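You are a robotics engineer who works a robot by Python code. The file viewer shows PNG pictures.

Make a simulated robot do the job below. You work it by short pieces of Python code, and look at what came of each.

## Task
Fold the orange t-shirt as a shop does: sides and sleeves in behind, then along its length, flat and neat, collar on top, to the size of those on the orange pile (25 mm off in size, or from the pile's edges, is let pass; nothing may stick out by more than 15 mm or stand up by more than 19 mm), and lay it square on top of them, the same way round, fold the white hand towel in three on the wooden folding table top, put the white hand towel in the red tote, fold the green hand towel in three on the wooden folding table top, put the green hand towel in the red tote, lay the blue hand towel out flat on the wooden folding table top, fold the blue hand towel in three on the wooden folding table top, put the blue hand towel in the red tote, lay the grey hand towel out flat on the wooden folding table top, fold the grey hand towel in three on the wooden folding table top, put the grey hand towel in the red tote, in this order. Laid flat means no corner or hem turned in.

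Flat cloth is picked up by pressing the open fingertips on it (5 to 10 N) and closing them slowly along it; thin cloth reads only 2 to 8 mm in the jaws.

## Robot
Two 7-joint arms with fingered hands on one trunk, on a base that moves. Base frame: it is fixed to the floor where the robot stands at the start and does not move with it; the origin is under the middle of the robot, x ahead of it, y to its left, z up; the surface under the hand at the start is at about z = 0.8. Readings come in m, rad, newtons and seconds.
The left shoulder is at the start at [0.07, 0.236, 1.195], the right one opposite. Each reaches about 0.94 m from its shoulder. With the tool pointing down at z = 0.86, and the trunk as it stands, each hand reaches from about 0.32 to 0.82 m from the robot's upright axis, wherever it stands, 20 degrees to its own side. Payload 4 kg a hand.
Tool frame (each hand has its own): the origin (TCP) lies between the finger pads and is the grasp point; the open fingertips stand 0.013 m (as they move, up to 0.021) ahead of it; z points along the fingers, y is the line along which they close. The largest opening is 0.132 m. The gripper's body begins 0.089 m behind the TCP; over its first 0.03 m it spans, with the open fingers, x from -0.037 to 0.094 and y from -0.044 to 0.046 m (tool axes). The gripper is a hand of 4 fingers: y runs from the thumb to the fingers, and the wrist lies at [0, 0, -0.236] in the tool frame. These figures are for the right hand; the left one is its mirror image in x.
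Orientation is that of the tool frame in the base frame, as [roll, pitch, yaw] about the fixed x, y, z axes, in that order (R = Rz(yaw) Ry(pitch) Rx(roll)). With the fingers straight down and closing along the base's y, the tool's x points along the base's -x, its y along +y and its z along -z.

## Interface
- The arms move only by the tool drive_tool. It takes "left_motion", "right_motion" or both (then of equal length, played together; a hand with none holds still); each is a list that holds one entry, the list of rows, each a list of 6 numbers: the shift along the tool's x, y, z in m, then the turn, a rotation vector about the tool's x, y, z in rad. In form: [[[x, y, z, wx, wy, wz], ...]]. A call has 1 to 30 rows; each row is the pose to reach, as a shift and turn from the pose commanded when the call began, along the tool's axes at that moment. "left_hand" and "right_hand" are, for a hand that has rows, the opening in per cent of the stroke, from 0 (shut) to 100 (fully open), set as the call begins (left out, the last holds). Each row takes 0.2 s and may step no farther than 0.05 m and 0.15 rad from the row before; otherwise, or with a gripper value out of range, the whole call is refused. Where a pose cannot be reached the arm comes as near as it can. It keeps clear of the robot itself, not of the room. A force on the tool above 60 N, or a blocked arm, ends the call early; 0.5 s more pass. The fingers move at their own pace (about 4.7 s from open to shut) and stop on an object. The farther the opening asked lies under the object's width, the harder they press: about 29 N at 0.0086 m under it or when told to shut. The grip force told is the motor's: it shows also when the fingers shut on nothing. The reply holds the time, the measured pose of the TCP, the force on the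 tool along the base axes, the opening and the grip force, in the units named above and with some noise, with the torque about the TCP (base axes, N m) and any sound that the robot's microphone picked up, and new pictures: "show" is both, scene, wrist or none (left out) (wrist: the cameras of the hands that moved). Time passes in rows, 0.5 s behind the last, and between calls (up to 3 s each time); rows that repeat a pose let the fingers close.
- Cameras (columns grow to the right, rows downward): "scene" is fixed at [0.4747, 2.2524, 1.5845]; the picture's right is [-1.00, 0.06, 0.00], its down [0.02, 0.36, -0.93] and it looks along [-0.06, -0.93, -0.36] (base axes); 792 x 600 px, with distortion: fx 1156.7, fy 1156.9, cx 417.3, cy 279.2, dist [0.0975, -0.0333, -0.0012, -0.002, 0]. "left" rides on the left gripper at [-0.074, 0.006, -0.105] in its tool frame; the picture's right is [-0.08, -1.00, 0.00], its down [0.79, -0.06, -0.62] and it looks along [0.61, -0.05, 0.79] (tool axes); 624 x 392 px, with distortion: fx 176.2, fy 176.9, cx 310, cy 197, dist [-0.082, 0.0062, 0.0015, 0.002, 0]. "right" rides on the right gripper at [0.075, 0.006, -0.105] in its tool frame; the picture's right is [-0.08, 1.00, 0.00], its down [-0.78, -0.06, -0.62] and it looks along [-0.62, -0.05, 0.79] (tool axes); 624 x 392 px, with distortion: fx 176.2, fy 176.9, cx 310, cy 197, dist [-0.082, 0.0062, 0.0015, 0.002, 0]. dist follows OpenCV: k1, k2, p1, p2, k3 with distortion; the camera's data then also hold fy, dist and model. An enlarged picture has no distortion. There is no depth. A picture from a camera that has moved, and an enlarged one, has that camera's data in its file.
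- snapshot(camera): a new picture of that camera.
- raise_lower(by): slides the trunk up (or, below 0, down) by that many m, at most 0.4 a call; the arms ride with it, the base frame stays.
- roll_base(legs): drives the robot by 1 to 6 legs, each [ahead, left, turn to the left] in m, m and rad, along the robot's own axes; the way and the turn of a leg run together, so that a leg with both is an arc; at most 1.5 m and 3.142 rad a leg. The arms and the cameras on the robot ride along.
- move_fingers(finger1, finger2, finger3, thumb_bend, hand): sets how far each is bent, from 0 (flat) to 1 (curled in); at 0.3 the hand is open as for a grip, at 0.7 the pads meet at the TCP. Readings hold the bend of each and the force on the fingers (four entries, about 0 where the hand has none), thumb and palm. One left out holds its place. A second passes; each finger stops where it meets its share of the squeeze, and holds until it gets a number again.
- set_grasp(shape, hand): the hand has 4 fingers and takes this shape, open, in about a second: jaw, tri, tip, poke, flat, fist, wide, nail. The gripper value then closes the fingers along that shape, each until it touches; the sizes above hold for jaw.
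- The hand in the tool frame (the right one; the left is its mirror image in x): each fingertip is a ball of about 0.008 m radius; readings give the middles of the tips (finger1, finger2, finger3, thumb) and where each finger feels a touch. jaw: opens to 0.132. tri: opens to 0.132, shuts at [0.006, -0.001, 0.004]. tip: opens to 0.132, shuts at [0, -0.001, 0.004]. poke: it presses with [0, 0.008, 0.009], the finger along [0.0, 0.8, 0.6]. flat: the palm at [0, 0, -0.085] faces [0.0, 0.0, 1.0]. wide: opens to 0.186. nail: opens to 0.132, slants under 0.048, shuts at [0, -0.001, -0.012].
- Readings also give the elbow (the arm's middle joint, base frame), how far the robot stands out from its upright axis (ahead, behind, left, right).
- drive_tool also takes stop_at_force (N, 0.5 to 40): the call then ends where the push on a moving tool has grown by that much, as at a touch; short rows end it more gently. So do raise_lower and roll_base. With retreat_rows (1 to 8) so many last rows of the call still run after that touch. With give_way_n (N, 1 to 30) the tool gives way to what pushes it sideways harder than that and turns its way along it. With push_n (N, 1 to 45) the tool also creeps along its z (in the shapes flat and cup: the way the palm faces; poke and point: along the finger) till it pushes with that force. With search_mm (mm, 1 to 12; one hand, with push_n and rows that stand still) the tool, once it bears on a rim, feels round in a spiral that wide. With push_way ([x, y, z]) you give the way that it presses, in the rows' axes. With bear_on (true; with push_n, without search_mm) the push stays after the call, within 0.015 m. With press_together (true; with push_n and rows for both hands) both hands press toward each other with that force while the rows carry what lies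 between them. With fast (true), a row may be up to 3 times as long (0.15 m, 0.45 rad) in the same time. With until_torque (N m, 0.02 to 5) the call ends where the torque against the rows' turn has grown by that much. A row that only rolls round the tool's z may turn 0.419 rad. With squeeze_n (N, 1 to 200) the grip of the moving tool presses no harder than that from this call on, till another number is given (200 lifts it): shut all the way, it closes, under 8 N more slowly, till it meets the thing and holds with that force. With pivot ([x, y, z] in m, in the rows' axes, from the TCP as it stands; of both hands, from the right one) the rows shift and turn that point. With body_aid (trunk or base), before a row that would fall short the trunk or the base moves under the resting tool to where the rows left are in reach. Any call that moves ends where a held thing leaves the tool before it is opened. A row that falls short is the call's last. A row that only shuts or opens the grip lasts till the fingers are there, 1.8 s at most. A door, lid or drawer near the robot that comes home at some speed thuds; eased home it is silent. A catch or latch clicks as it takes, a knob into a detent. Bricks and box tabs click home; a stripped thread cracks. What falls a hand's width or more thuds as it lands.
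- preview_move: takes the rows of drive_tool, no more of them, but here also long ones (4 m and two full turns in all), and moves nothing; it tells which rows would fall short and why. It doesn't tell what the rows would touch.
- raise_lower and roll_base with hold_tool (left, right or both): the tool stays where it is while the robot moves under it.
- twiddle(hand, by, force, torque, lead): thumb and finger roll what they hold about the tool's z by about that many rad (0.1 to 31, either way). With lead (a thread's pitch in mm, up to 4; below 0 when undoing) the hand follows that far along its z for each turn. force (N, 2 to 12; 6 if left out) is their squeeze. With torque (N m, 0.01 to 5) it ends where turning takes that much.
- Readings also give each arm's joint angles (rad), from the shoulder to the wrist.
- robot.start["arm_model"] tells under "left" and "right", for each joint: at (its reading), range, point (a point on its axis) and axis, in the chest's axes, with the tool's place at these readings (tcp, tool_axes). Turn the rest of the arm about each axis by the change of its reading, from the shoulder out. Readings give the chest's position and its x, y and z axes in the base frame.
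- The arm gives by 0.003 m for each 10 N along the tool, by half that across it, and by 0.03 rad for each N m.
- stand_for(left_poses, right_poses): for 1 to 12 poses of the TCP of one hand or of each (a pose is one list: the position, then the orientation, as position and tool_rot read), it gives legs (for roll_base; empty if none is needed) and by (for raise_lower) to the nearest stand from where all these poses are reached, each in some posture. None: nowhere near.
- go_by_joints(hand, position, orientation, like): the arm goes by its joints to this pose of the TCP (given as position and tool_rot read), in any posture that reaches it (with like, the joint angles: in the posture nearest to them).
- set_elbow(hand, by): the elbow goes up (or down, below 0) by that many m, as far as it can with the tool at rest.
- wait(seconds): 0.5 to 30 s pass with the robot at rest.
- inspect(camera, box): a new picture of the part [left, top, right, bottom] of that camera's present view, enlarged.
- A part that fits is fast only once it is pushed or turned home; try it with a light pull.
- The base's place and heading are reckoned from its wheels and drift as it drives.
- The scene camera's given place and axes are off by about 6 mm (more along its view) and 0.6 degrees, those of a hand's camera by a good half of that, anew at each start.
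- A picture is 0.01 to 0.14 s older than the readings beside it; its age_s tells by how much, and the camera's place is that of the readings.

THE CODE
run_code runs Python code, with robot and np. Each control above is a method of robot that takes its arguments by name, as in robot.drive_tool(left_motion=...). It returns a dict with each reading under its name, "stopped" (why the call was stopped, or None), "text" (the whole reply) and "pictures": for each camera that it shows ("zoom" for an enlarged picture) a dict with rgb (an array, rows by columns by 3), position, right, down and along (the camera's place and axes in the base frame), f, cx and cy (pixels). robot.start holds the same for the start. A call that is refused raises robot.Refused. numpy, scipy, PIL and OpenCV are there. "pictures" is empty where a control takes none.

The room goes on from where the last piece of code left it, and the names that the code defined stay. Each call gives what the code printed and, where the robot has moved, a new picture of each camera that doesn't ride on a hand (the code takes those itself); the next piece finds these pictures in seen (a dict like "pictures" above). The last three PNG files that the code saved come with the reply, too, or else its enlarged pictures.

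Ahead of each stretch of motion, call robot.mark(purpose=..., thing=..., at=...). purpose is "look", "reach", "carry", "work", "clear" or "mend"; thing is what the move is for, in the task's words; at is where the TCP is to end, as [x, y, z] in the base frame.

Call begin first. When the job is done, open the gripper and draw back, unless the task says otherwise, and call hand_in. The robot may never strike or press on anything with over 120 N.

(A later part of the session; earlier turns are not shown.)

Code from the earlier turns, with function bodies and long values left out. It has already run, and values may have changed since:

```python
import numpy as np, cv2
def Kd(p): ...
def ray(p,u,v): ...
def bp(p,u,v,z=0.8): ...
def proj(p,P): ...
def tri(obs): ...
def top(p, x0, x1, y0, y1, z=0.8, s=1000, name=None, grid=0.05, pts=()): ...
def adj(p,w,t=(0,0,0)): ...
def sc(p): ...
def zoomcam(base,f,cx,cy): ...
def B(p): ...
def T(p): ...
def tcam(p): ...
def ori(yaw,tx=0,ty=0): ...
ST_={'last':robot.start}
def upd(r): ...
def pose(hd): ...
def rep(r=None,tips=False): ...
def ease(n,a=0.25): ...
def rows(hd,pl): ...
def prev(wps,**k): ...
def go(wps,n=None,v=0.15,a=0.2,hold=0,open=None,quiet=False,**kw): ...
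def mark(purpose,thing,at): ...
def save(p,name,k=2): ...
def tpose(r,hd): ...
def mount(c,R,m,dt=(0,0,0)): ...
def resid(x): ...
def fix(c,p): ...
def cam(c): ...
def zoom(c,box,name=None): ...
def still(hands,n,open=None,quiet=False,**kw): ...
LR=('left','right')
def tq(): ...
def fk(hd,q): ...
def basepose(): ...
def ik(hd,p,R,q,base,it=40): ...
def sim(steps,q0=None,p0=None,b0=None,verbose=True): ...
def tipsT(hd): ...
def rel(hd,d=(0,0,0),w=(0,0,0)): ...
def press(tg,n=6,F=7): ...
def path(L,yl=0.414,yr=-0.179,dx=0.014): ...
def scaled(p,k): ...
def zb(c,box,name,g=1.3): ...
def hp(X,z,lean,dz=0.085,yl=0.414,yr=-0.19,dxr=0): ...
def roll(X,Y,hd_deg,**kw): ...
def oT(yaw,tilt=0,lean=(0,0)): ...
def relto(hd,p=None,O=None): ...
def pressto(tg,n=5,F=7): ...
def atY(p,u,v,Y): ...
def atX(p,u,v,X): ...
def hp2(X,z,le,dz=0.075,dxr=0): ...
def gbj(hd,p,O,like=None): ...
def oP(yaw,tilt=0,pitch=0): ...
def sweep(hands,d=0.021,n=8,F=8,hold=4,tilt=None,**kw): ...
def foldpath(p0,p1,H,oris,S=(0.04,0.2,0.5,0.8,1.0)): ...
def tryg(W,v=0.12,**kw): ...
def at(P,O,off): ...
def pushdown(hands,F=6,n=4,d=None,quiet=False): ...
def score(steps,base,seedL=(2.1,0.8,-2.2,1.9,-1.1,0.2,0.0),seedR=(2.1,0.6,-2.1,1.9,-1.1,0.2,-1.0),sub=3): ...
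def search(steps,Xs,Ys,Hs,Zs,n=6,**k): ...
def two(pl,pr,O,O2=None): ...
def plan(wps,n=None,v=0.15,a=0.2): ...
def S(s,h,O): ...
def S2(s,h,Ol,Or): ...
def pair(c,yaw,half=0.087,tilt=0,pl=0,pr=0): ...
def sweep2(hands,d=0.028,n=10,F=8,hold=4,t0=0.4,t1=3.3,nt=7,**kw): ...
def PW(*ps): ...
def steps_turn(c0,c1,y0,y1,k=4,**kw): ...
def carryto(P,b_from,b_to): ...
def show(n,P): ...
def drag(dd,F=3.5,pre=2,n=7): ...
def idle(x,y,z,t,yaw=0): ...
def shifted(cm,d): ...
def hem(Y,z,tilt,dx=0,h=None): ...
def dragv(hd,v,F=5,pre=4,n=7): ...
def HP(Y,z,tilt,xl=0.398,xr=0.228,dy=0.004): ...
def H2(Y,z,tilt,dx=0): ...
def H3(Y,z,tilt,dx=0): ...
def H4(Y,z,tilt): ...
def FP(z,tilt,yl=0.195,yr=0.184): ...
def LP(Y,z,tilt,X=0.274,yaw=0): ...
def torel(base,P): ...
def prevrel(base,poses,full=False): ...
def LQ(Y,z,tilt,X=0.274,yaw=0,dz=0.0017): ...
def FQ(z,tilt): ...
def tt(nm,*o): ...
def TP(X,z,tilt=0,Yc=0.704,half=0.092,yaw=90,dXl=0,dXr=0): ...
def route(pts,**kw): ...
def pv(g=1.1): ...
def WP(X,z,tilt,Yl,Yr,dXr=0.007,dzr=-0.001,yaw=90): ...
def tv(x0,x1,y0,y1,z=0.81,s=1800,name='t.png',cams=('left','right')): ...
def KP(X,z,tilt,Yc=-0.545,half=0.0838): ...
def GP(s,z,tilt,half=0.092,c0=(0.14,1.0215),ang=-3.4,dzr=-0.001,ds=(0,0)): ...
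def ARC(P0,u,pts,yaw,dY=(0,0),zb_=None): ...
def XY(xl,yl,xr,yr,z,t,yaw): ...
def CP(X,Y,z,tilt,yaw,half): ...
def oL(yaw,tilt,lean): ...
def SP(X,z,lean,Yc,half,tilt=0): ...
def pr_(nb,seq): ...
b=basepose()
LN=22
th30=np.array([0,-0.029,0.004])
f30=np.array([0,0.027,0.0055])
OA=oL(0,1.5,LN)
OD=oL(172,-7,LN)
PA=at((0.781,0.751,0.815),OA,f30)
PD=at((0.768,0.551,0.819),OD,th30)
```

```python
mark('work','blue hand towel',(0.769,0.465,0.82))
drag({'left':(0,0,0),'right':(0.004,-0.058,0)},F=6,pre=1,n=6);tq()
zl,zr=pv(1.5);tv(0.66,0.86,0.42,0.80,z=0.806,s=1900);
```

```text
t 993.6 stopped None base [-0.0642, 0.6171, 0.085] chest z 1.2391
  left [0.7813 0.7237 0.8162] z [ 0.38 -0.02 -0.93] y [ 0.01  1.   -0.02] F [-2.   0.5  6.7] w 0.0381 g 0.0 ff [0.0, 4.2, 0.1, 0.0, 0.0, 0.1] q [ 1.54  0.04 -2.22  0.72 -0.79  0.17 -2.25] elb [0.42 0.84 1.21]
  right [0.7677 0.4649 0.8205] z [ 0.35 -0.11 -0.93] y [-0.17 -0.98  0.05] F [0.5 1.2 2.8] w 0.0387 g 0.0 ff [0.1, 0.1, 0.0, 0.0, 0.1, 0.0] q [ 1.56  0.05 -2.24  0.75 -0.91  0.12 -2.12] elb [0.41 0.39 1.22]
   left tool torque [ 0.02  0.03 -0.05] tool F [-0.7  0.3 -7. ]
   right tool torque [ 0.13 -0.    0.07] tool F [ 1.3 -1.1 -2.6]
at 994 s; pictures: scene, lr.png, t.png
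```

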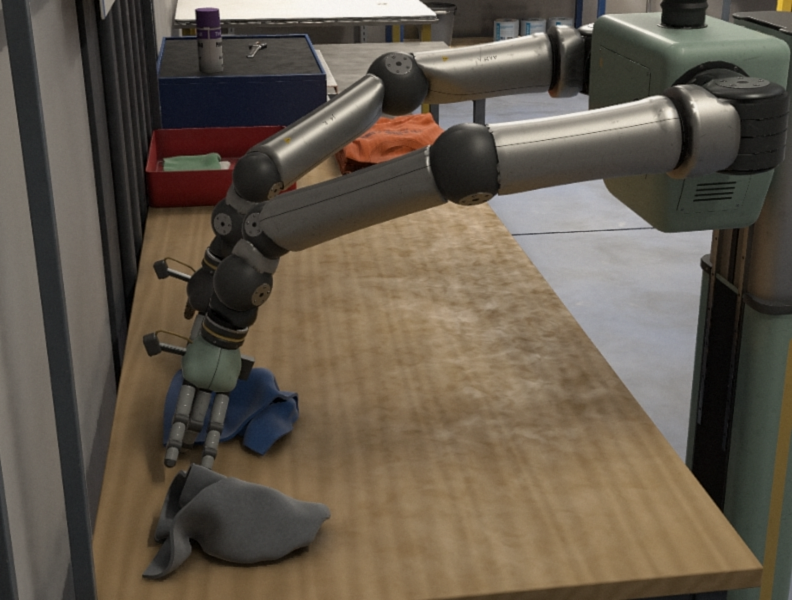

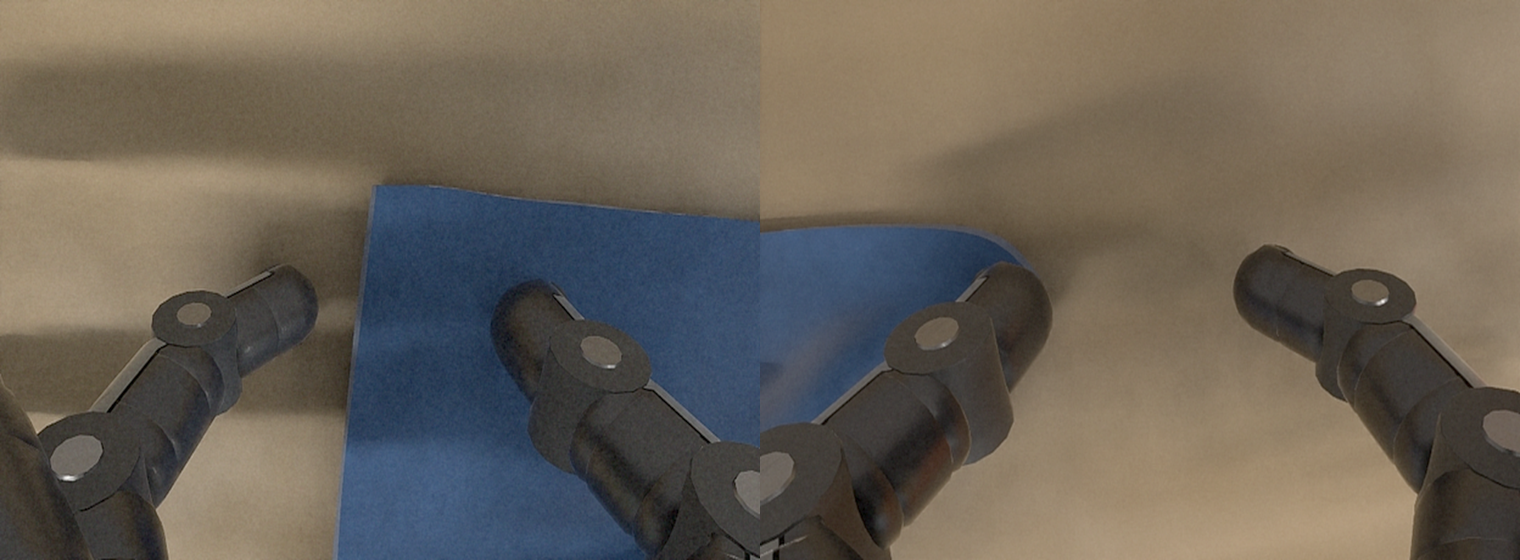

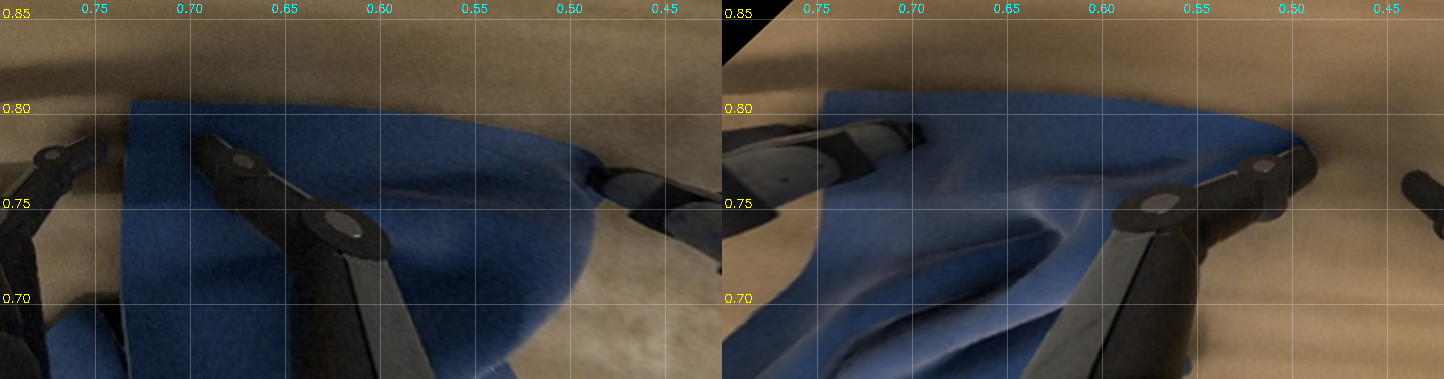

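```python
OD=oL(176,1.0,LN)
p=pose('right')[0];PD=at((0.768,0.476,0.834),OD,f30)
mark('reach','blue hand towel',PD[0])
tryg({'right':[(p+[-0.002,0.002,0.013],oL(173,-5,LN)),PD]},v=0.08,quiet=True)
zr=zb('right',[215,105,405,245],'r.png',1.5);zl=zb('left',[360,130,560,280],'l.png',1.6);top(zr,0.70,0.83,0.43,0.62,z=0.806,s=4000,name='t.png',grid=0.02);
```

```text
at 995 s; pictures: scene, r.png, l.png, t.png
```

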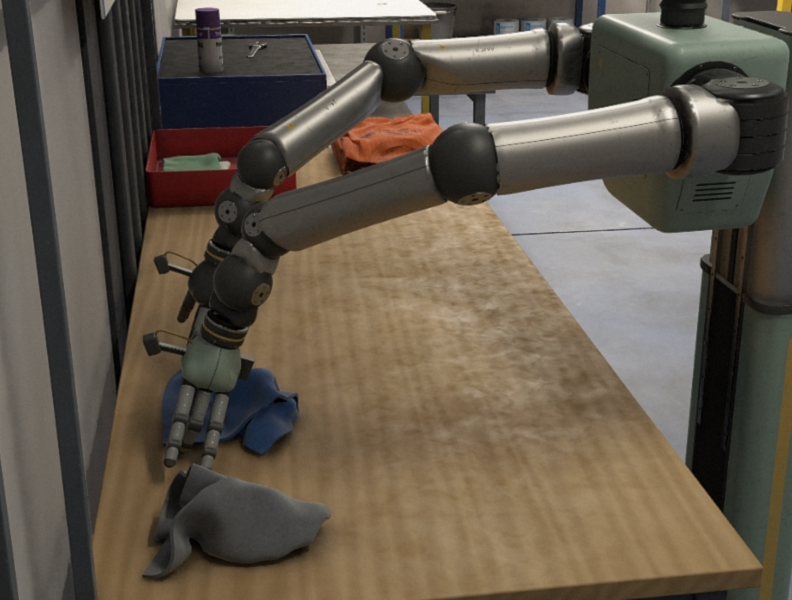

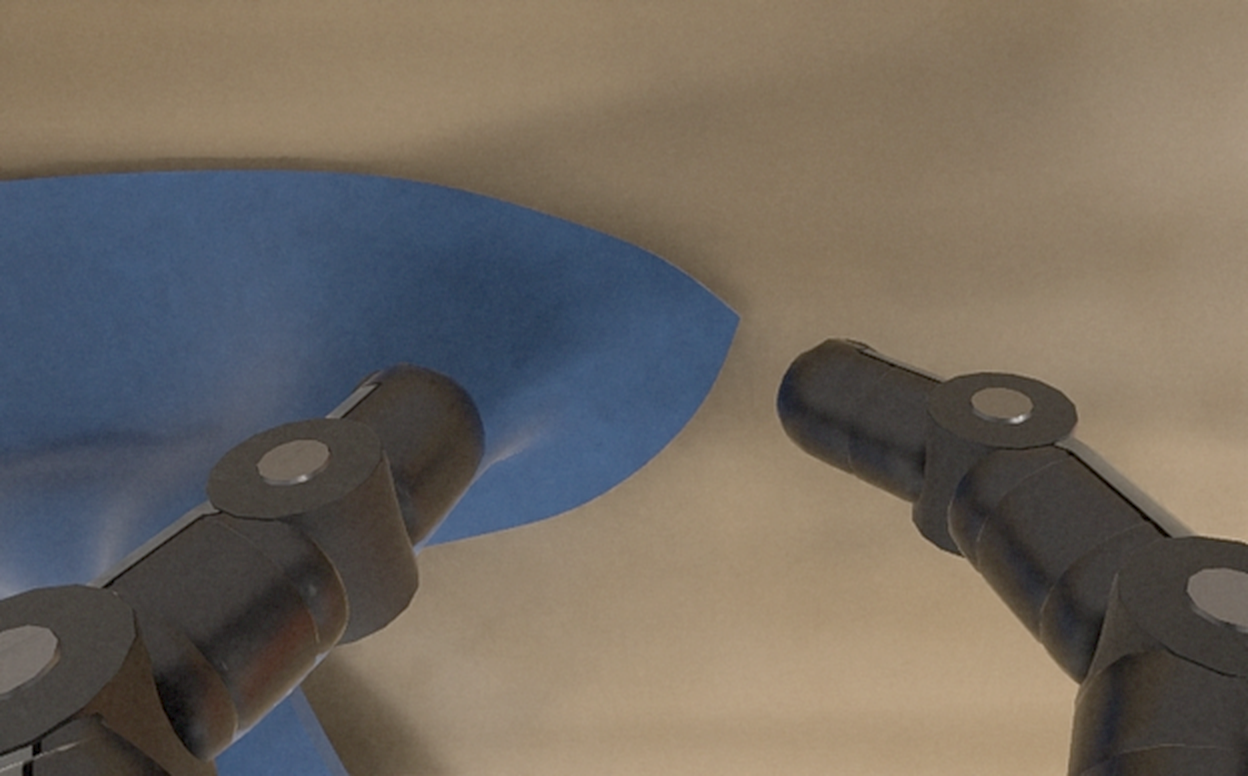

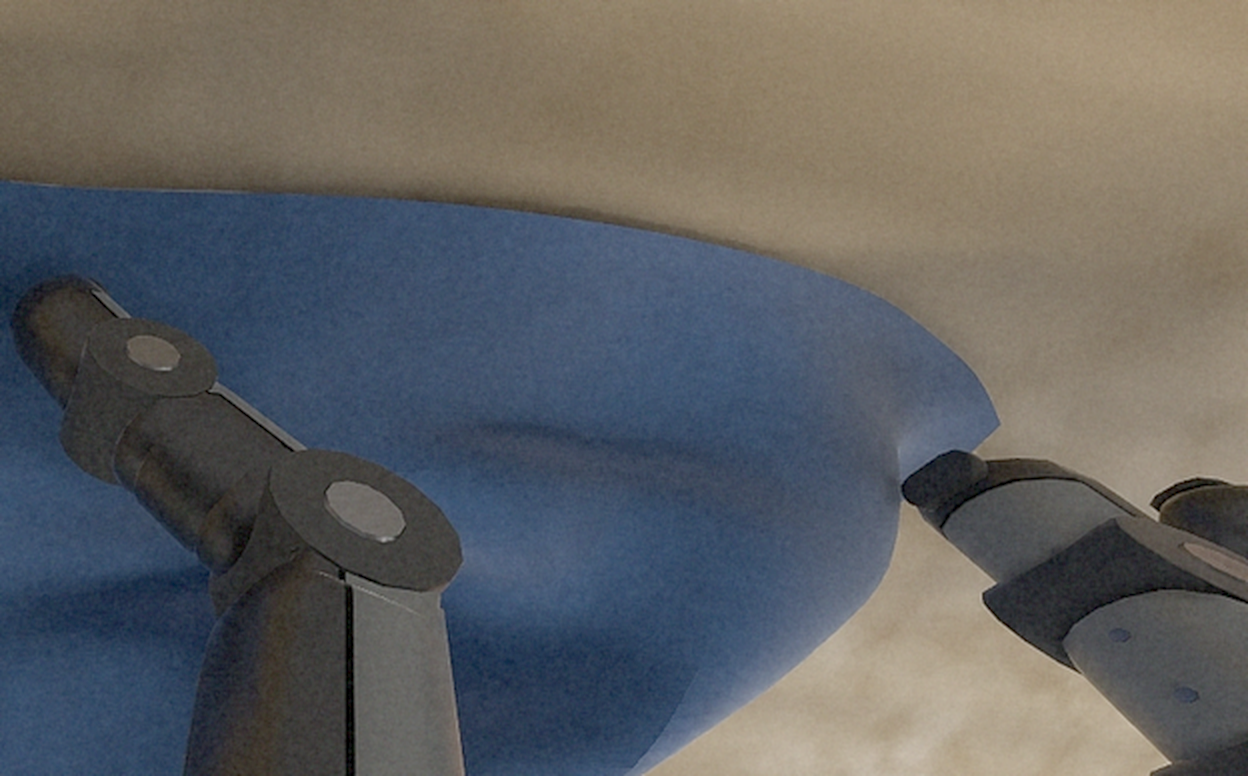

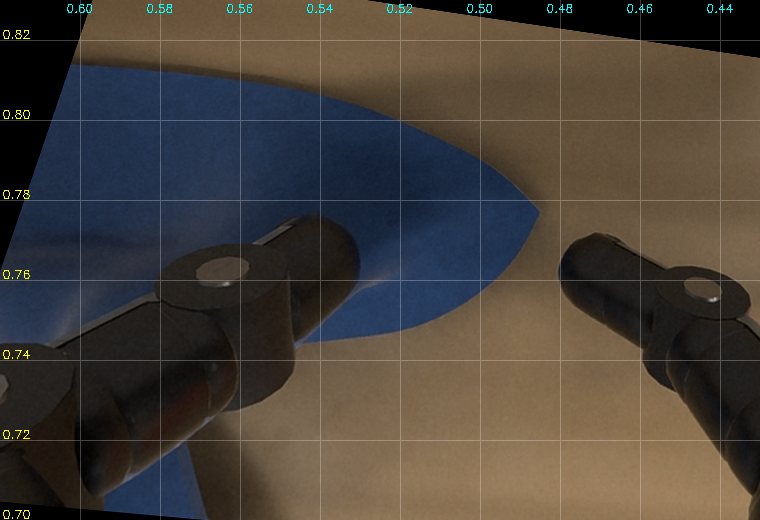

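```python
OD=oL(178,1.5,LN);PD=at((0.774,0.473,0.814),OD,f30)
tryg({'right':[PD]},v=0.07,quiet=True)
pressto({'left':(None,OA),'right':(None,OD)},4,6.5);print(tipsT('right').round(3))
zl,zr=pv(1.5)
```

```text
t 997.0 stopped None base [-0.0642, 0.6171, 0.085] chest z 1.2392
  left [0.7821 0.7235 0.816 ] z [ 0.37 -0.02 -0.93] y [ 0.    1.   -0.03] F [-0.1 -0.1  6. ] w 0.0394 g 0.1 ff [0.1, 3.4, 0.0, 0.1, 0.1, 0.0] q [ 1.54  0.03 -2.22  0.69 -0.8   0.19 -2.25] elb [0.42 0.84 1.21]
  right [0.775  0.499  0.8171] z [ 0.38  0.02 -0.93] y [-0.02 -1.   -0.03] F [-0.6 -0.3  4.9] w 0.0403 g 0.0 ff [0.1, 3.7, 0.0, 0.0, 0.1, 0.0] q [ 1.56  0.08 -2.22  0.78 -0.78  0.15 -2.22] elb [0.41 0.38 1.22]
   left tool torque [0.04 0.01 0.  ] tool F [-2.1 -0.2 -5.6]
   right tool torque [-0.03 -0.01 -0.01] tool F [ 1.3  0.2 -4.8]
[[0.789 0.397 0.833]
 [0.777 0.472 0.811]
 [0.748 0.401 0.814]
 [0.776 0.528 0.815]]
at 997 s; pictures: scene, lr.png
```

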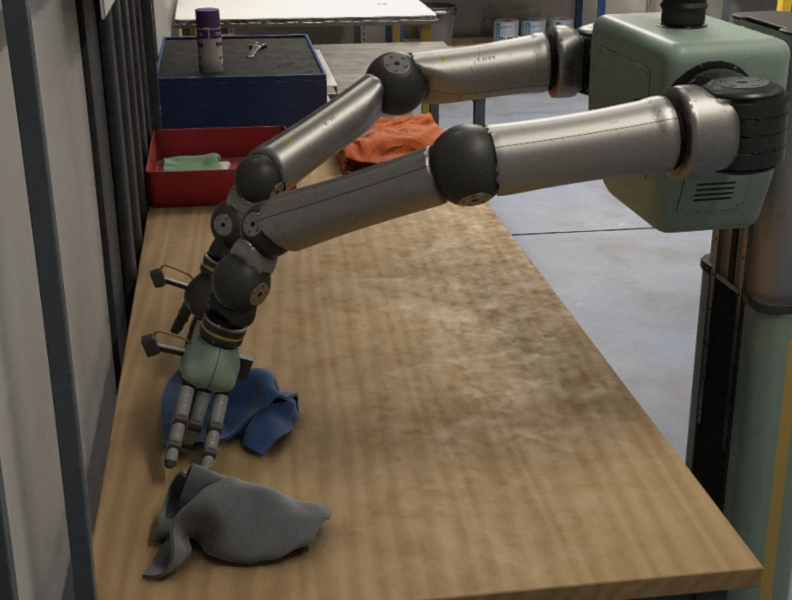

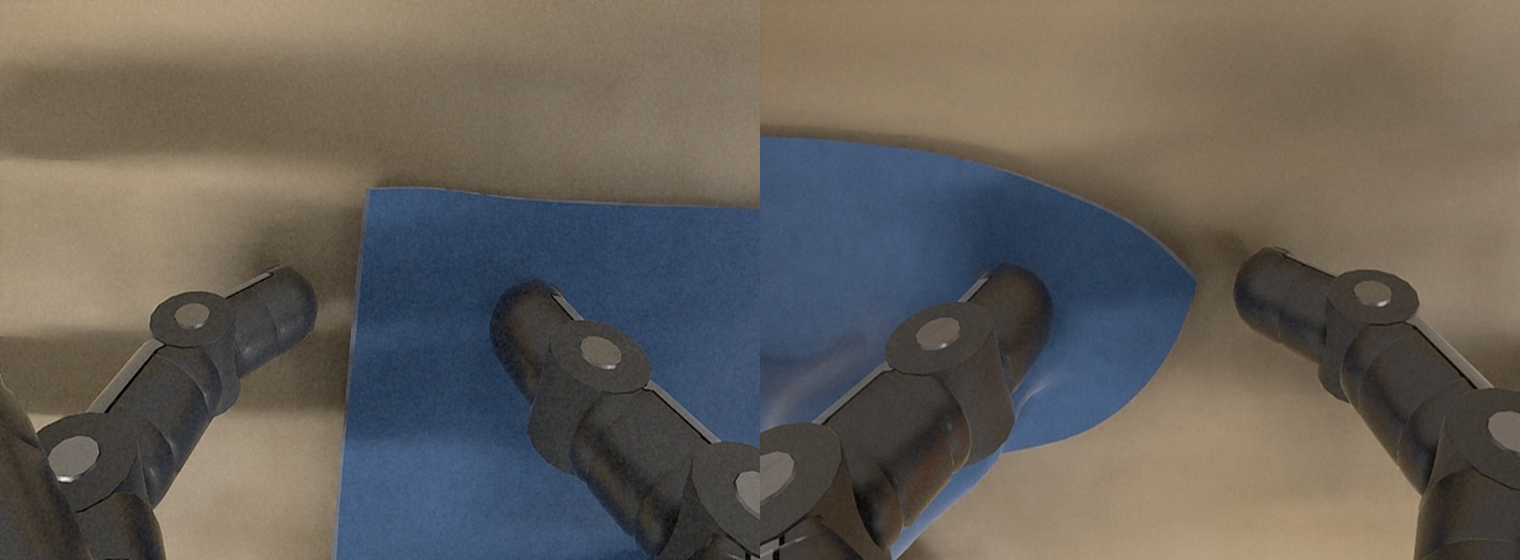

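```python
sweep2(LR,d=0.020,n=7,F=6,hold=6,t0=0.0,t1={'left':1.0,'right':0.3},nt=6)
zl,zr=pv(1.5)
```

```text
t 1000.1 stopped None base [-0.0642, 0.6171, 0.085] chest z 1.2392
  left [0.782  0.704  0.8167] z [ 0.37 -0.04 -0.93] y [ 0.01  1.   -0.04] F [0.2 0.6 5.6] w 0.0 g 29.0 ff [0.0, 0.0, 2.0, 0.0, 0.0, 0.1] q [ 1.52 -0.01 -2.23  0.65 -0.8   0.21 -2.24] elb [0.41 0.82 1.2 ]
    tips [[-0.0228, 0.0877, -0.0008], [-0.0004, 0.0105, 0.006], [0.0232, 0.0902, -0.003], [0.0, -0.0074, 0.0036]] [0.15, 0.69, 0.13, 0.7]
  right [0.7768 0.52   0.8171] z [ 0.38  0.03 -0.92] y [-0.02 -1.   -0.04] F [0.1 0.1 5.2] w 0.0 g 29.0 ff [0.0, 0.0, 1.2, 0.0, 0.1, 0.1] q [ 1.55  0.03 -2.22  0.74 -0.79  0.16 -2.2 ] elb [0.41 0.4  1.21]
    tips [[0.0231, 0.0892, -0.0016], [0.0004, 0.0049, 0.0051], [-0.0227, 0.0939, -0.0053], [-0.0002, -0.0049, 0.0036]] [0.13, 0.71, 0.1, 0.7]
at 1000 s; pictures: scene, lr.png
```

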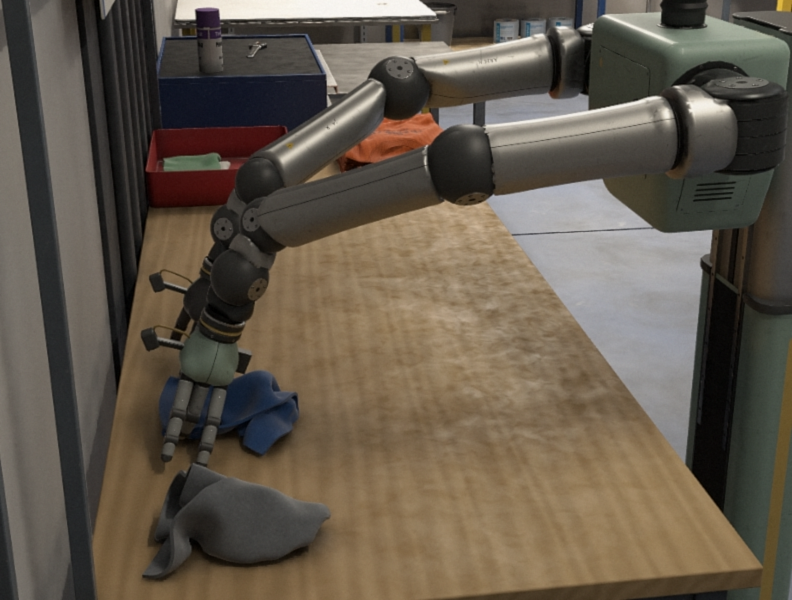

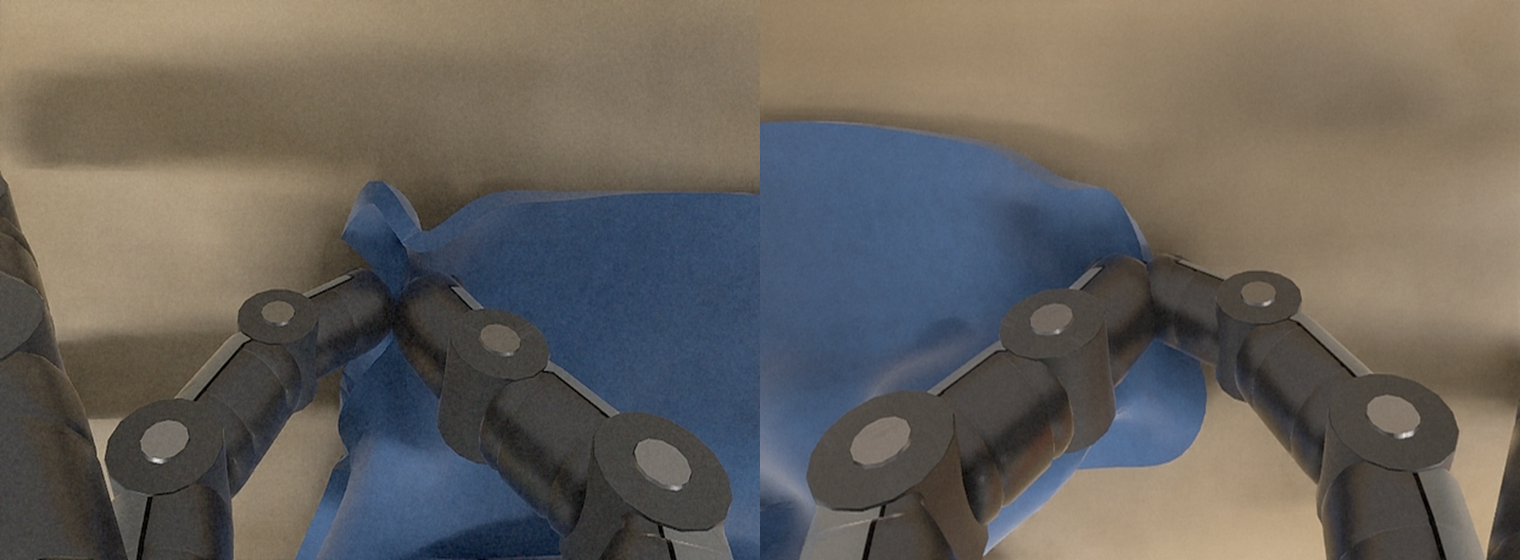

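```python
mark('mend','blue hand towel',(0.775,0.52,0.84))
go({h:[(pose(h)[0]+[-0.003,0,0.02],pose(h)[1])] for h in LR},n=4,open={'right':36});rep(tips=True)
zl,zr=pv(1.6);top(zr,0.70,0.83,0.43,0.62,z=0.806,s=4000,name='t.png',grid=0.02);
```

```text
t 1001.4 stopped None base [-0.0642, 0.6171, 0.085] chest z 1.239
  left [0.7785 0.7036 0.8337] z [ 0.37 -0.04 -0.93] y [ 0.01  1.   -0.04] F [-0.1  0.   1.5] w 0.0 g 13.2 ff [0.1, 0.0, 0.0, 0.0, 0.0, 0.0] q [ 1.57  0.04 -2.2   0.76 -0.82  0.17 -2.22] elb [0.42 0.84 1.22]
  right [0.7735 0.519  0.8335] z [ 0.38  0.03 -0.93] y [-0.02 -1.   -0.04] F [0.  0.5 0. ] w 0.0473 g 0.0 ff [0.0, 0.0, 0.1, 0.1, 0.1, 0.0] q [ 1.59  0.06 -2.2   0.82 -0.81  0.14 -2.19] elb [0.41 0.38 1.23]
t 1001.4 stopped None base [-0.0642, 0.6171, 0.085] chest z 1.239
  left [0.7785 0.7036 0.8337] z [ 0.37 -0.04 -0.93] y [ 0.01  1.   -0.04] F [-0.1  0.   1.5] w 0.0 g 13.2 ff [0.1, 0.0, 0.0, 0.0, 0.0, 0.0] q [ 1.57  0.04 -2.2   0.76 -0.82  0.17 -2.22] elb [0.42 0.84 1.22]
    tips [[-0.0228, 0.0833, 0.0024], [-0.0004, 0.0105, 0.006], [0.023, 0.0832, 0.003], [0.0, -0.0074, 0.0036]] [0.19, 0.68, 0.2, 0.7]
  right [0.7735 0.519  0.8335] z [ 0.38  0.03 -0.93] y [-0.02 -1.   -0.04] F [0.  0.5 0. ] w 0.0473 g 0.0 ff [0.0, 0.0, 0.1, 0.1, 0.1, 0.0] q [ 1.59  0.06 -2.2   0.82 -0.81  0.14 -2.19] elb [0.41 0.38 1.23]
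    tips [[0.0228, 0.0991, -0.0088], [0.0002, 0.032, 0.0051], [-0.0232, 0.0987, -0.0084], [-0.0002, -0.0324, 0.0041]] [0.04, 0.56, 0.04, 0.56]
at 1001 s; pictures: scene, lr.png, t.png
```

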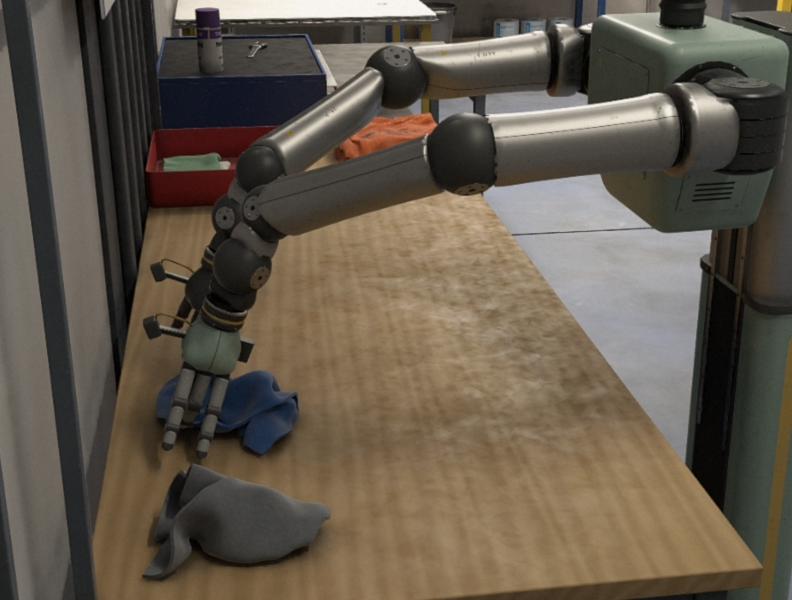

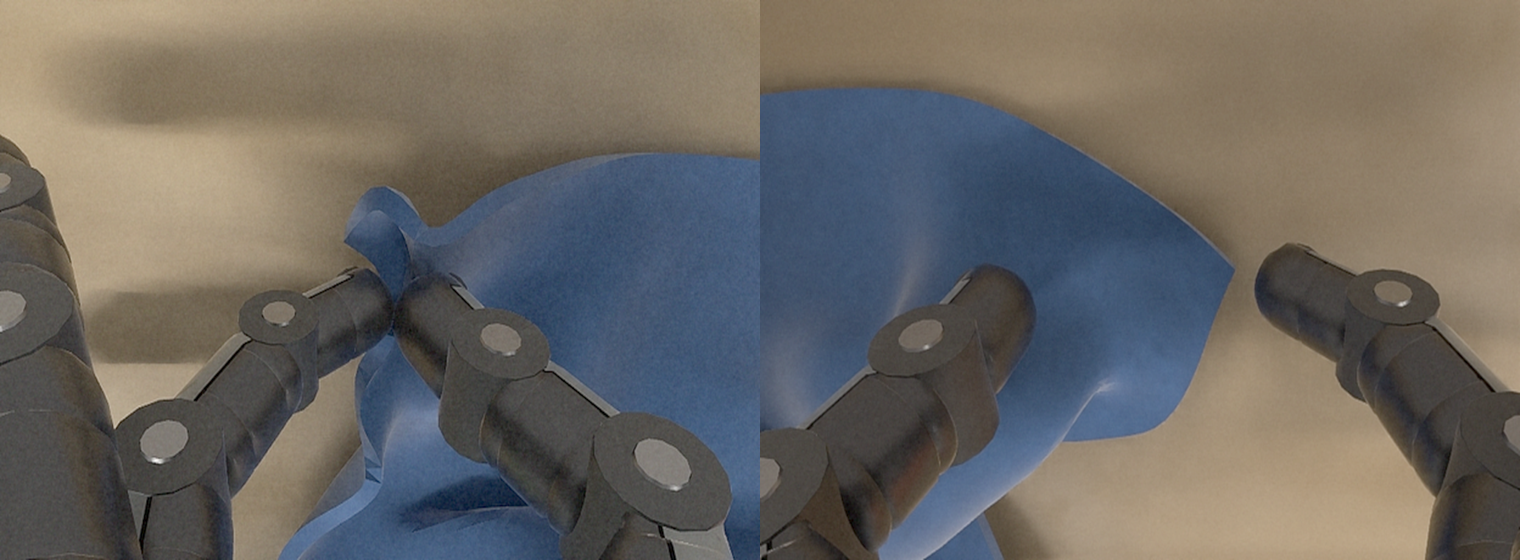

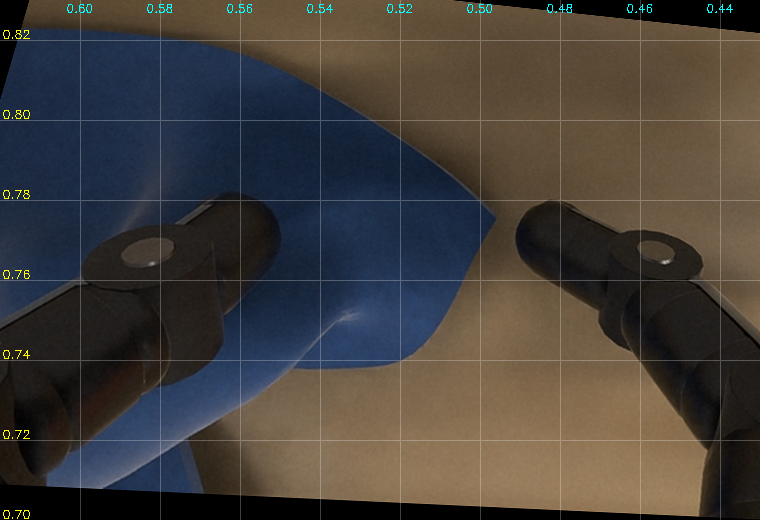

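```python
OD=oL(171,-1.0,21);c=np.array([0.780,0.549,0.8185])
P=at(c,OD,np.array([0,0,0.005]))
tryg({'right':[(P[0]+[-0.002,0,0.014],OD),P]},v=0.06,open=45,quiet=True)
pressto({'right':(None,OD)},5,8);print(tipsT('right').round(3))
zl,zr=pv(1.6)
```

```text
t 1004.5 stopped None base [-0.0642, 0.6171, 0.085] chest z 1.2392
  left [0.778  0.7042 0.834 ] z [ 0.37 -0.04 -0.93] y [ 0.01  1.   -0.04] F [-0.3  0.   1.1] w 0.0 g 12.8 ff [0.1, 0.0, 0.0, 0.1, 0.0, 0.0] q [ 1.57  0.04 -2.2   0.75 -0.82  0.18 -2.22] elb [0.42 0.84 1.22]
  right [0.7821 0.5499 0.8202] z [ 0.36 -0.02 -0.93] y [-0.16 -0.99 -0.04] F [-1.8  0.1  6.9] w 0.0587 g 0.1 ff [0.1, 0.1, 0.0, 0.0, 0.1, 0.1] q [ 1.48 -0.17 -2.28  0.42 -0.87  0.29 -2.12] elb [0.4  0.46 1.19]
   left tool torque [ 0.01  0.   -0.05] tool F [-0.1 -0.  -1.1]
   right tool torque [-0.27 -0.01 -0.01] tool F [ 0.8 -0.1 -7.1]
[[0.783 0.444 0.835]
 [0.778 0.513 0.814]
 [0.741 0.452 0.82 ]
 [0.79  0.588 0.818]]
at 1005 s; pictures: scene, lr.png
```

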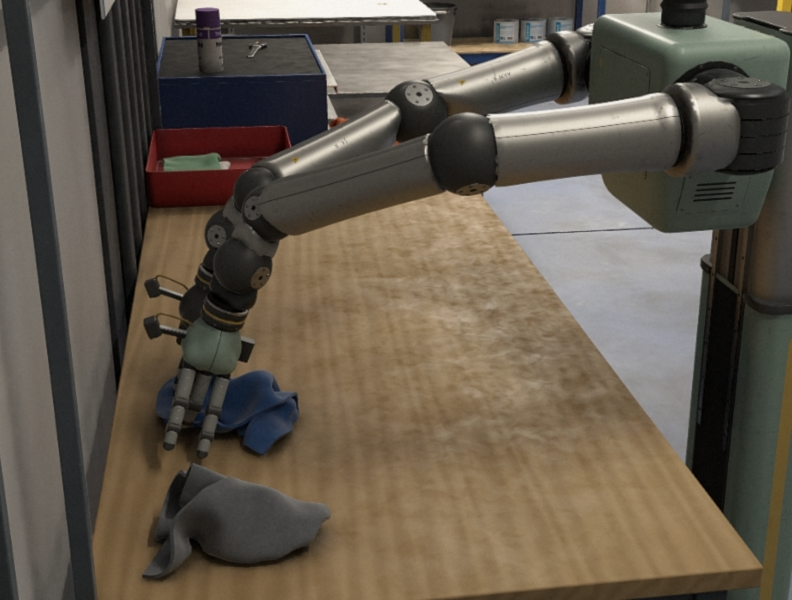

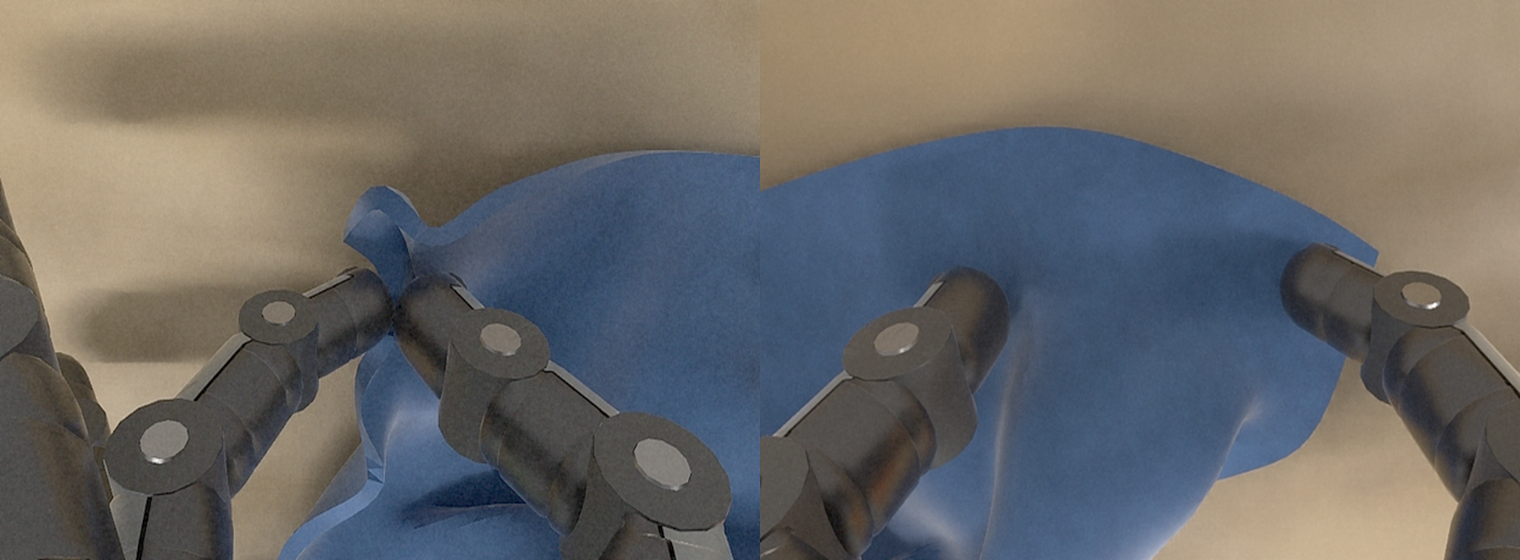

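```python
OD=oL(171,-4.3,21)
pressto({'right':(None,OD)},3,8);print(tipsT('right').round(4))
r=ST_['last'];p,R=pose('right');yc=R.inv().apply(T(r['right_ft_torque']))[0]/R.inv().apply(T(r['right_force']))[2];print('load centre',yc)
if abs(yc)<0.028:
    sweep2(['right'],d=0.024,n=10,F=8,hold=5,t0=0,t1=0)
zl,zr=pv(1.6)
```

```text
t 1005.2 stopped None base [-0.0642, 0.6171, 0.085] chest z 1.2391
  left [0.7782 0.7045 0.8339] z [ 0.37 -0.04 -0.93] y [ 0.01  1.   -0.04] F [-0.2  0.4  1.5] w 0.0 g 12.9 ff [0.1, 0.1, 0.0, 0.0, 0.0, 0.0] q [ 1.57  0.04 -2.2   0.75 -0.82  0.18 -2.22] elb [0.42 0.84 1.22]
  right [0.7823 0.5508 0.8203] z [ 0.35 -0.07 -0.94] y [-0.17 -0.98  0.01] F [-0.9  0.9  7. ] w 0.0583 g 0.0 ff [0.0, 0.1, 0.0, 0.2, 0.0, 0.0] q [ 1.42 -0.29 -2.55  0.24 -0.85  0.51 -2.01] elb [0.39 0.5  1.16]
   left tool torque [ 0.09  0.05 -0.04] tool F [-0.4  0.3 -1.5]
   right tool torque [-0.18  0.03 -0.  ] tool F [ 1.5 -0.6 -6.9]
[[0.7811 0.4463 0.8406]
 [0.7786 0.5133 0.8153]
 [0.7391 0.4534 0.8255]
 [0.7908 0.5886 0.8161]]
load centre 0.025716925810006112
t 1006.0 stopped None base [-0.0642, 0.6171, 0.085] chest z 1.2389
  left [0.7784 0.7041 0.8338] z [ 0.37 -0.04 -0.93] y [ 0.01  1.   -0.04] F [-0.4  0.4  1.8] w 0.0 g 13.3 ff [0.0, 0.0, 0.1, 0.0, 0.1, 0.0] q [ 1.57  0.04 -2.2   0.75 -0.82  0.18 -2.22] elb [0.42 0.84 1.22]
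    tips [[-0.0227, 0.0881, -0.0012], [-0.0004, 0.0105, 0.006], [0.0229, 0.0826, 0.0014], [0.0, -0.0074, 0.0036]] [0.15, 0.68, 0.19, 0.7]
  right [0.7818 0.5511 0.8199] z [ 0.35 -0.07 -0.93] y [-0.17 -0.98  0.01] F [-0.1  0.   5.4] w 0.0508 g 0.1 ff [0.0, 0.0, 0.1, 0.1, 0.0, 0.0] q [ 1.45 -0.26 -2.52  0.32 -0.83  0.47 -1.99] elb [0.39 0.49 1.17]
    tips [[0.0227, 0.1034, -0.0118], [0.0001, 0.0337, 0.0053], [-0.0225, 0.1035, -0.0127], [0.0005, -0.0356, 0.0043]] [0.01, 0.55, 0.01, 0.55]
at 1008 s; pictures: scene, lr.png
```

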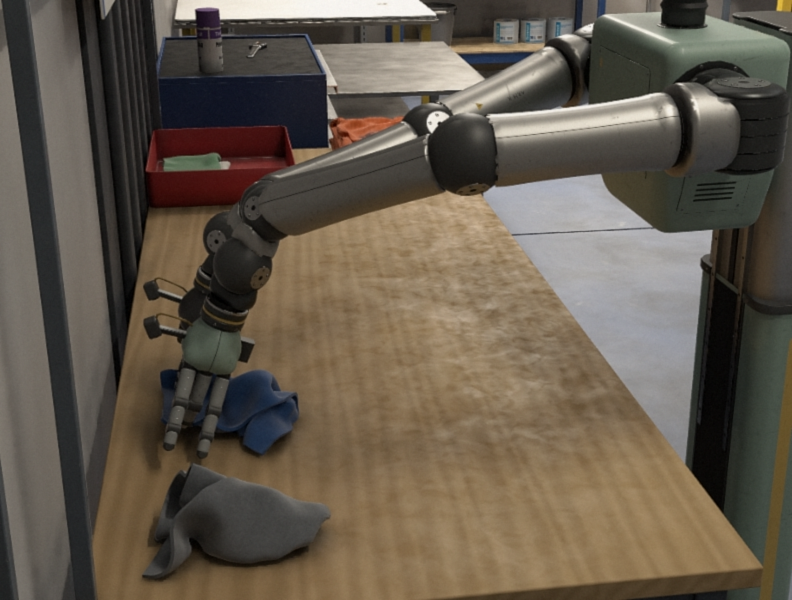

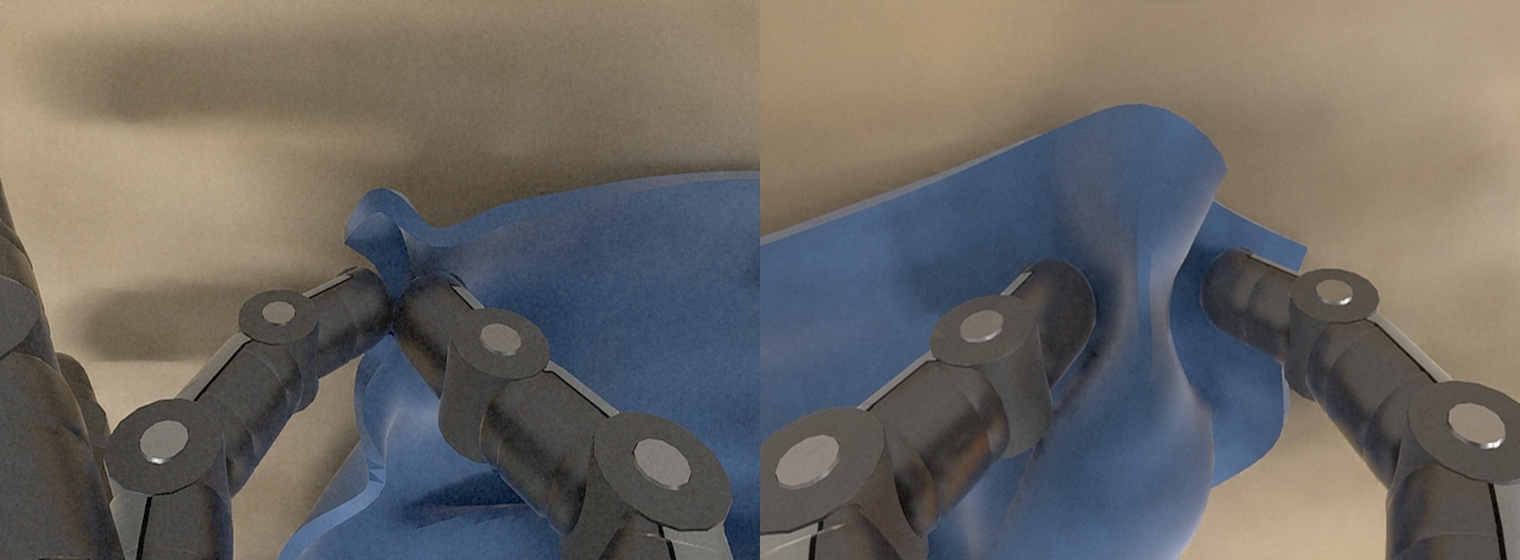

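```python
print(ST_['last']['text'][:400])
still(['right'],4,open=0);rep(tips=True)
zl,zr=pv(1.6)
```

```text
time: 1006.0
left_position: [0.7107, 0.7724, 0.8338]
left_tool_rot: [-3.094, 0.383, -3.042]
left_force: [-0.4, 0.4, 1.8]
left_ft_torque: [-0.09, 0.03, 0.0]
left_width: 0.0
left_grip_force: 13.3
left_shape: tip
left_bend: [0.15, 0.68, 0.19, 0.7]
left_finger forces: [0.0, 0.0, 0.1, 0.0, 0.1, 0.0]
left_fingertips: [[-0.0227, 0.0881, -0.0012], [-0.0004, 0.0105, 0.006], [0.0229, 0.0826, 0.0014], [0.0, 
t 1009.5 stopped None base [-0.0642, 0.6171, 0.085] chest z 1.2393
  left [0.7784 0.704  0.8338] z [ 0.37 -0.04 -0.93] y [ 0.01  1.   -0.04] F [-0.5 -0.9  1.3] w 0.0 g 13.3 ff [0.0, 0.0, 0.0, 0.1, 0.1, 0.0] q [ 1.57  0.04 -2.2   0.75 -0.82  0.18 -2.22] elb [0.42 0.84 1.22]
  right [0.7828 0.5527 0.8198] z [ 0.35 -0.07 -0.93] y [-0.17 -0.99  0.01] F [0.9 0.9 6.4] w 0.0024 g 29.2 ff [0.0, 0.0, 0.0, 0.0, 0.0, 0.1] q [ 1.4  -0.3  -2.55  0.2  -0.85  0.52 -2.02] elb [0.38 0.5  1.16]
t 1009.5 stopped None base [-0.0642, 0.6171, 0.085] chest z 1.2393
  left [0.7784 0.704  0.8338] z [ 0.37 -0.04 -0.93] y [ 0.01  1.   -0.04] F [-0.5 -0.9  1.3] w 0.0 g 13.3 ff [0.0, 0.0, 0.0, 0.1, 0.1, 0.0] q [ 1.57  0.04 -2.2   0.75 -0.82  0.18 -2.22] elb [0.42 0.84 1.22]
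    tips [[-0.0227, 0.0881, -0.0012], [-0.0004, 0.0105, 0.006], [0.0229, 0.0826, 0.0014], [0.0, -0.0074, 0.0036]] [0.15, 0.68, 0.19, 0.7]
  right [0.7828 0.5527 0.8198] z [ 0.35 -0.07 -0.93] y [-0.17 -0.99  0.01] F [0.9 0.9 6.4] w 0.0024 g 29.2 ff [0.0, 0.0, 0.0, 0.0, 0.0, 0.1] q [ 1.4  -0.3  -2.55  0.2  -0.85  0.52 -2.02] elb [0.38 0.5  1.16]
    tips [[0.0233, 0.0872, -0.0008], [0.0004, 0.0062, 0.0064], [-0.0224, 0.0882, -0.0013], [0.0001, -0.0134, 0.0032]] [0.17, 0.71, 0.16, 0.68]
at 1009 s; pictures: scene, lr.png
```

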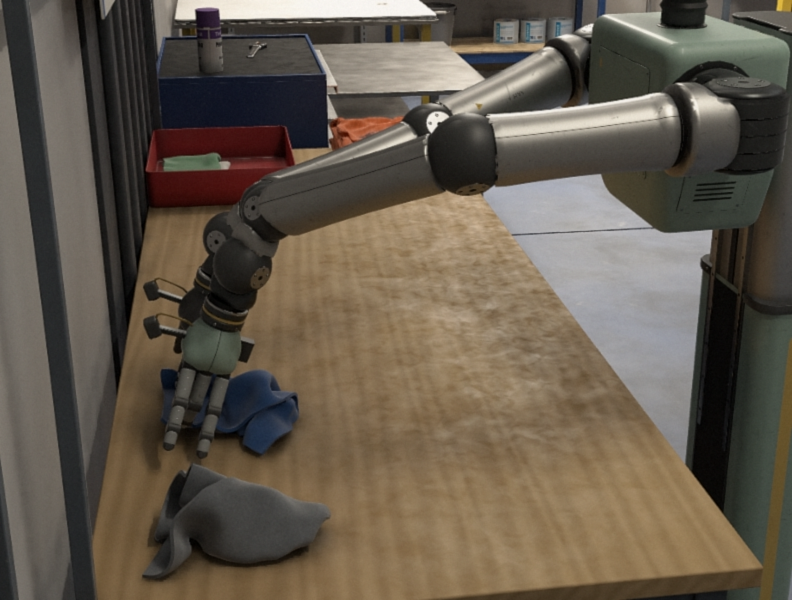

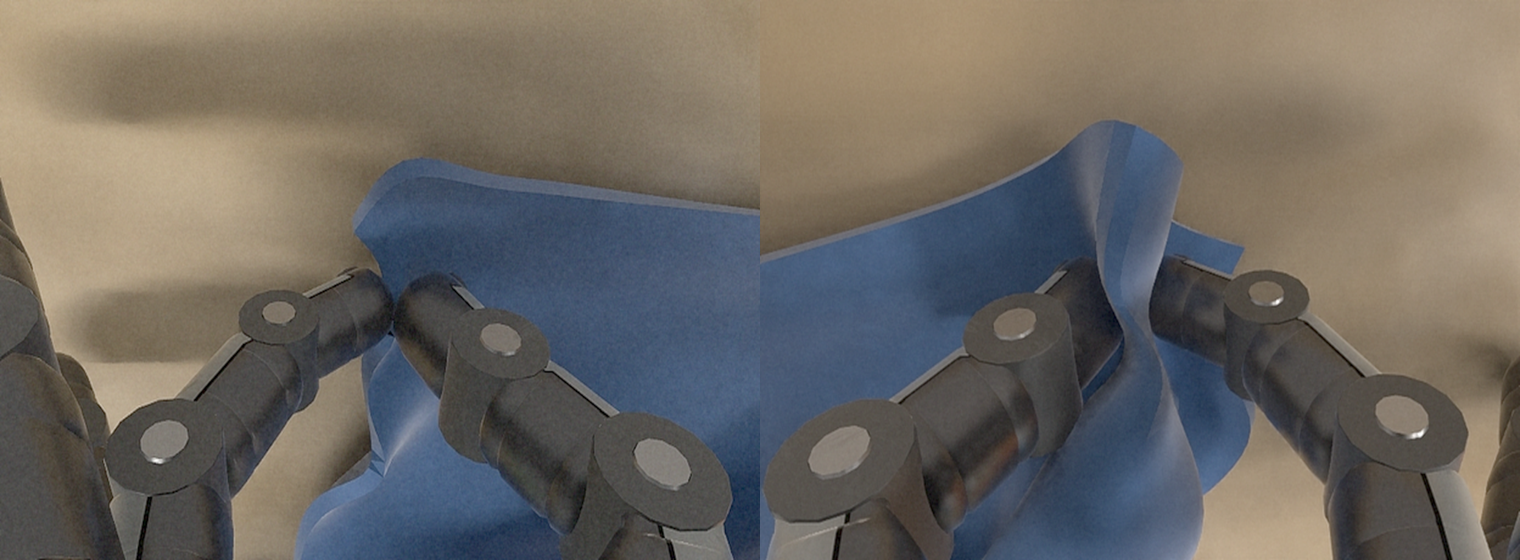

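```python
def BP(X,z,lean,Yc=0.628,half=0.0735,dxr=0.003,yr=176): return {'left':(np.array([X,Yc+half,z]),oL(0,1,lean)),'right':(np.array([X+dxr,Yc-half,z]),oL(yr,-1,lean))}
mark('carry','blue hand towel',(0.60,0.62,1.27))
tryg(PW(BP(0.765,0.86,23,yr=173),BP(0.72,0.96,26),BP(0.66,1.12,30),BP(0.60,1.28,34)),v=0.15)
zs=zb('scene',[150,30,450,450],'s.png',1.4);zl,zr=pv(1.6)
```

```text
t 1014.8 stopped None base [-0.0642, 0.6171, 0.085] chest z 1.2387
  left [0.6014 0.7025 1.2811] z [ 0.56 -0.01 -0.83] y [ 0.01  1.   -0.01] F [0.  0.4 1.5] w 0.0 g 13.3 ff [0.1, 0.0, 0.1, 0.0, 0.0, 0.0] q [ 2.57  0.35 -1.99  1.69 -1.24  0.35 -1.81] elb [0.26 0.94 1.52]
  right [0.6024 0.5537 1.2778] z [ 0.56 -0.02 -0.83] y [-0.07 -1.   -0.02] F [ 0.1 -0.   0. ] w 0.0024 g 28.6 ff [0.1, 0.1, 0.0, 0.1, 0.0, 0.0] q [ 2.57  0.26 -2.    1.64 -1.24  0.37 -1.71] elb [0.26 0.32 1.52]
at 1017 s; pictures: scene, s.png, lr.png
```

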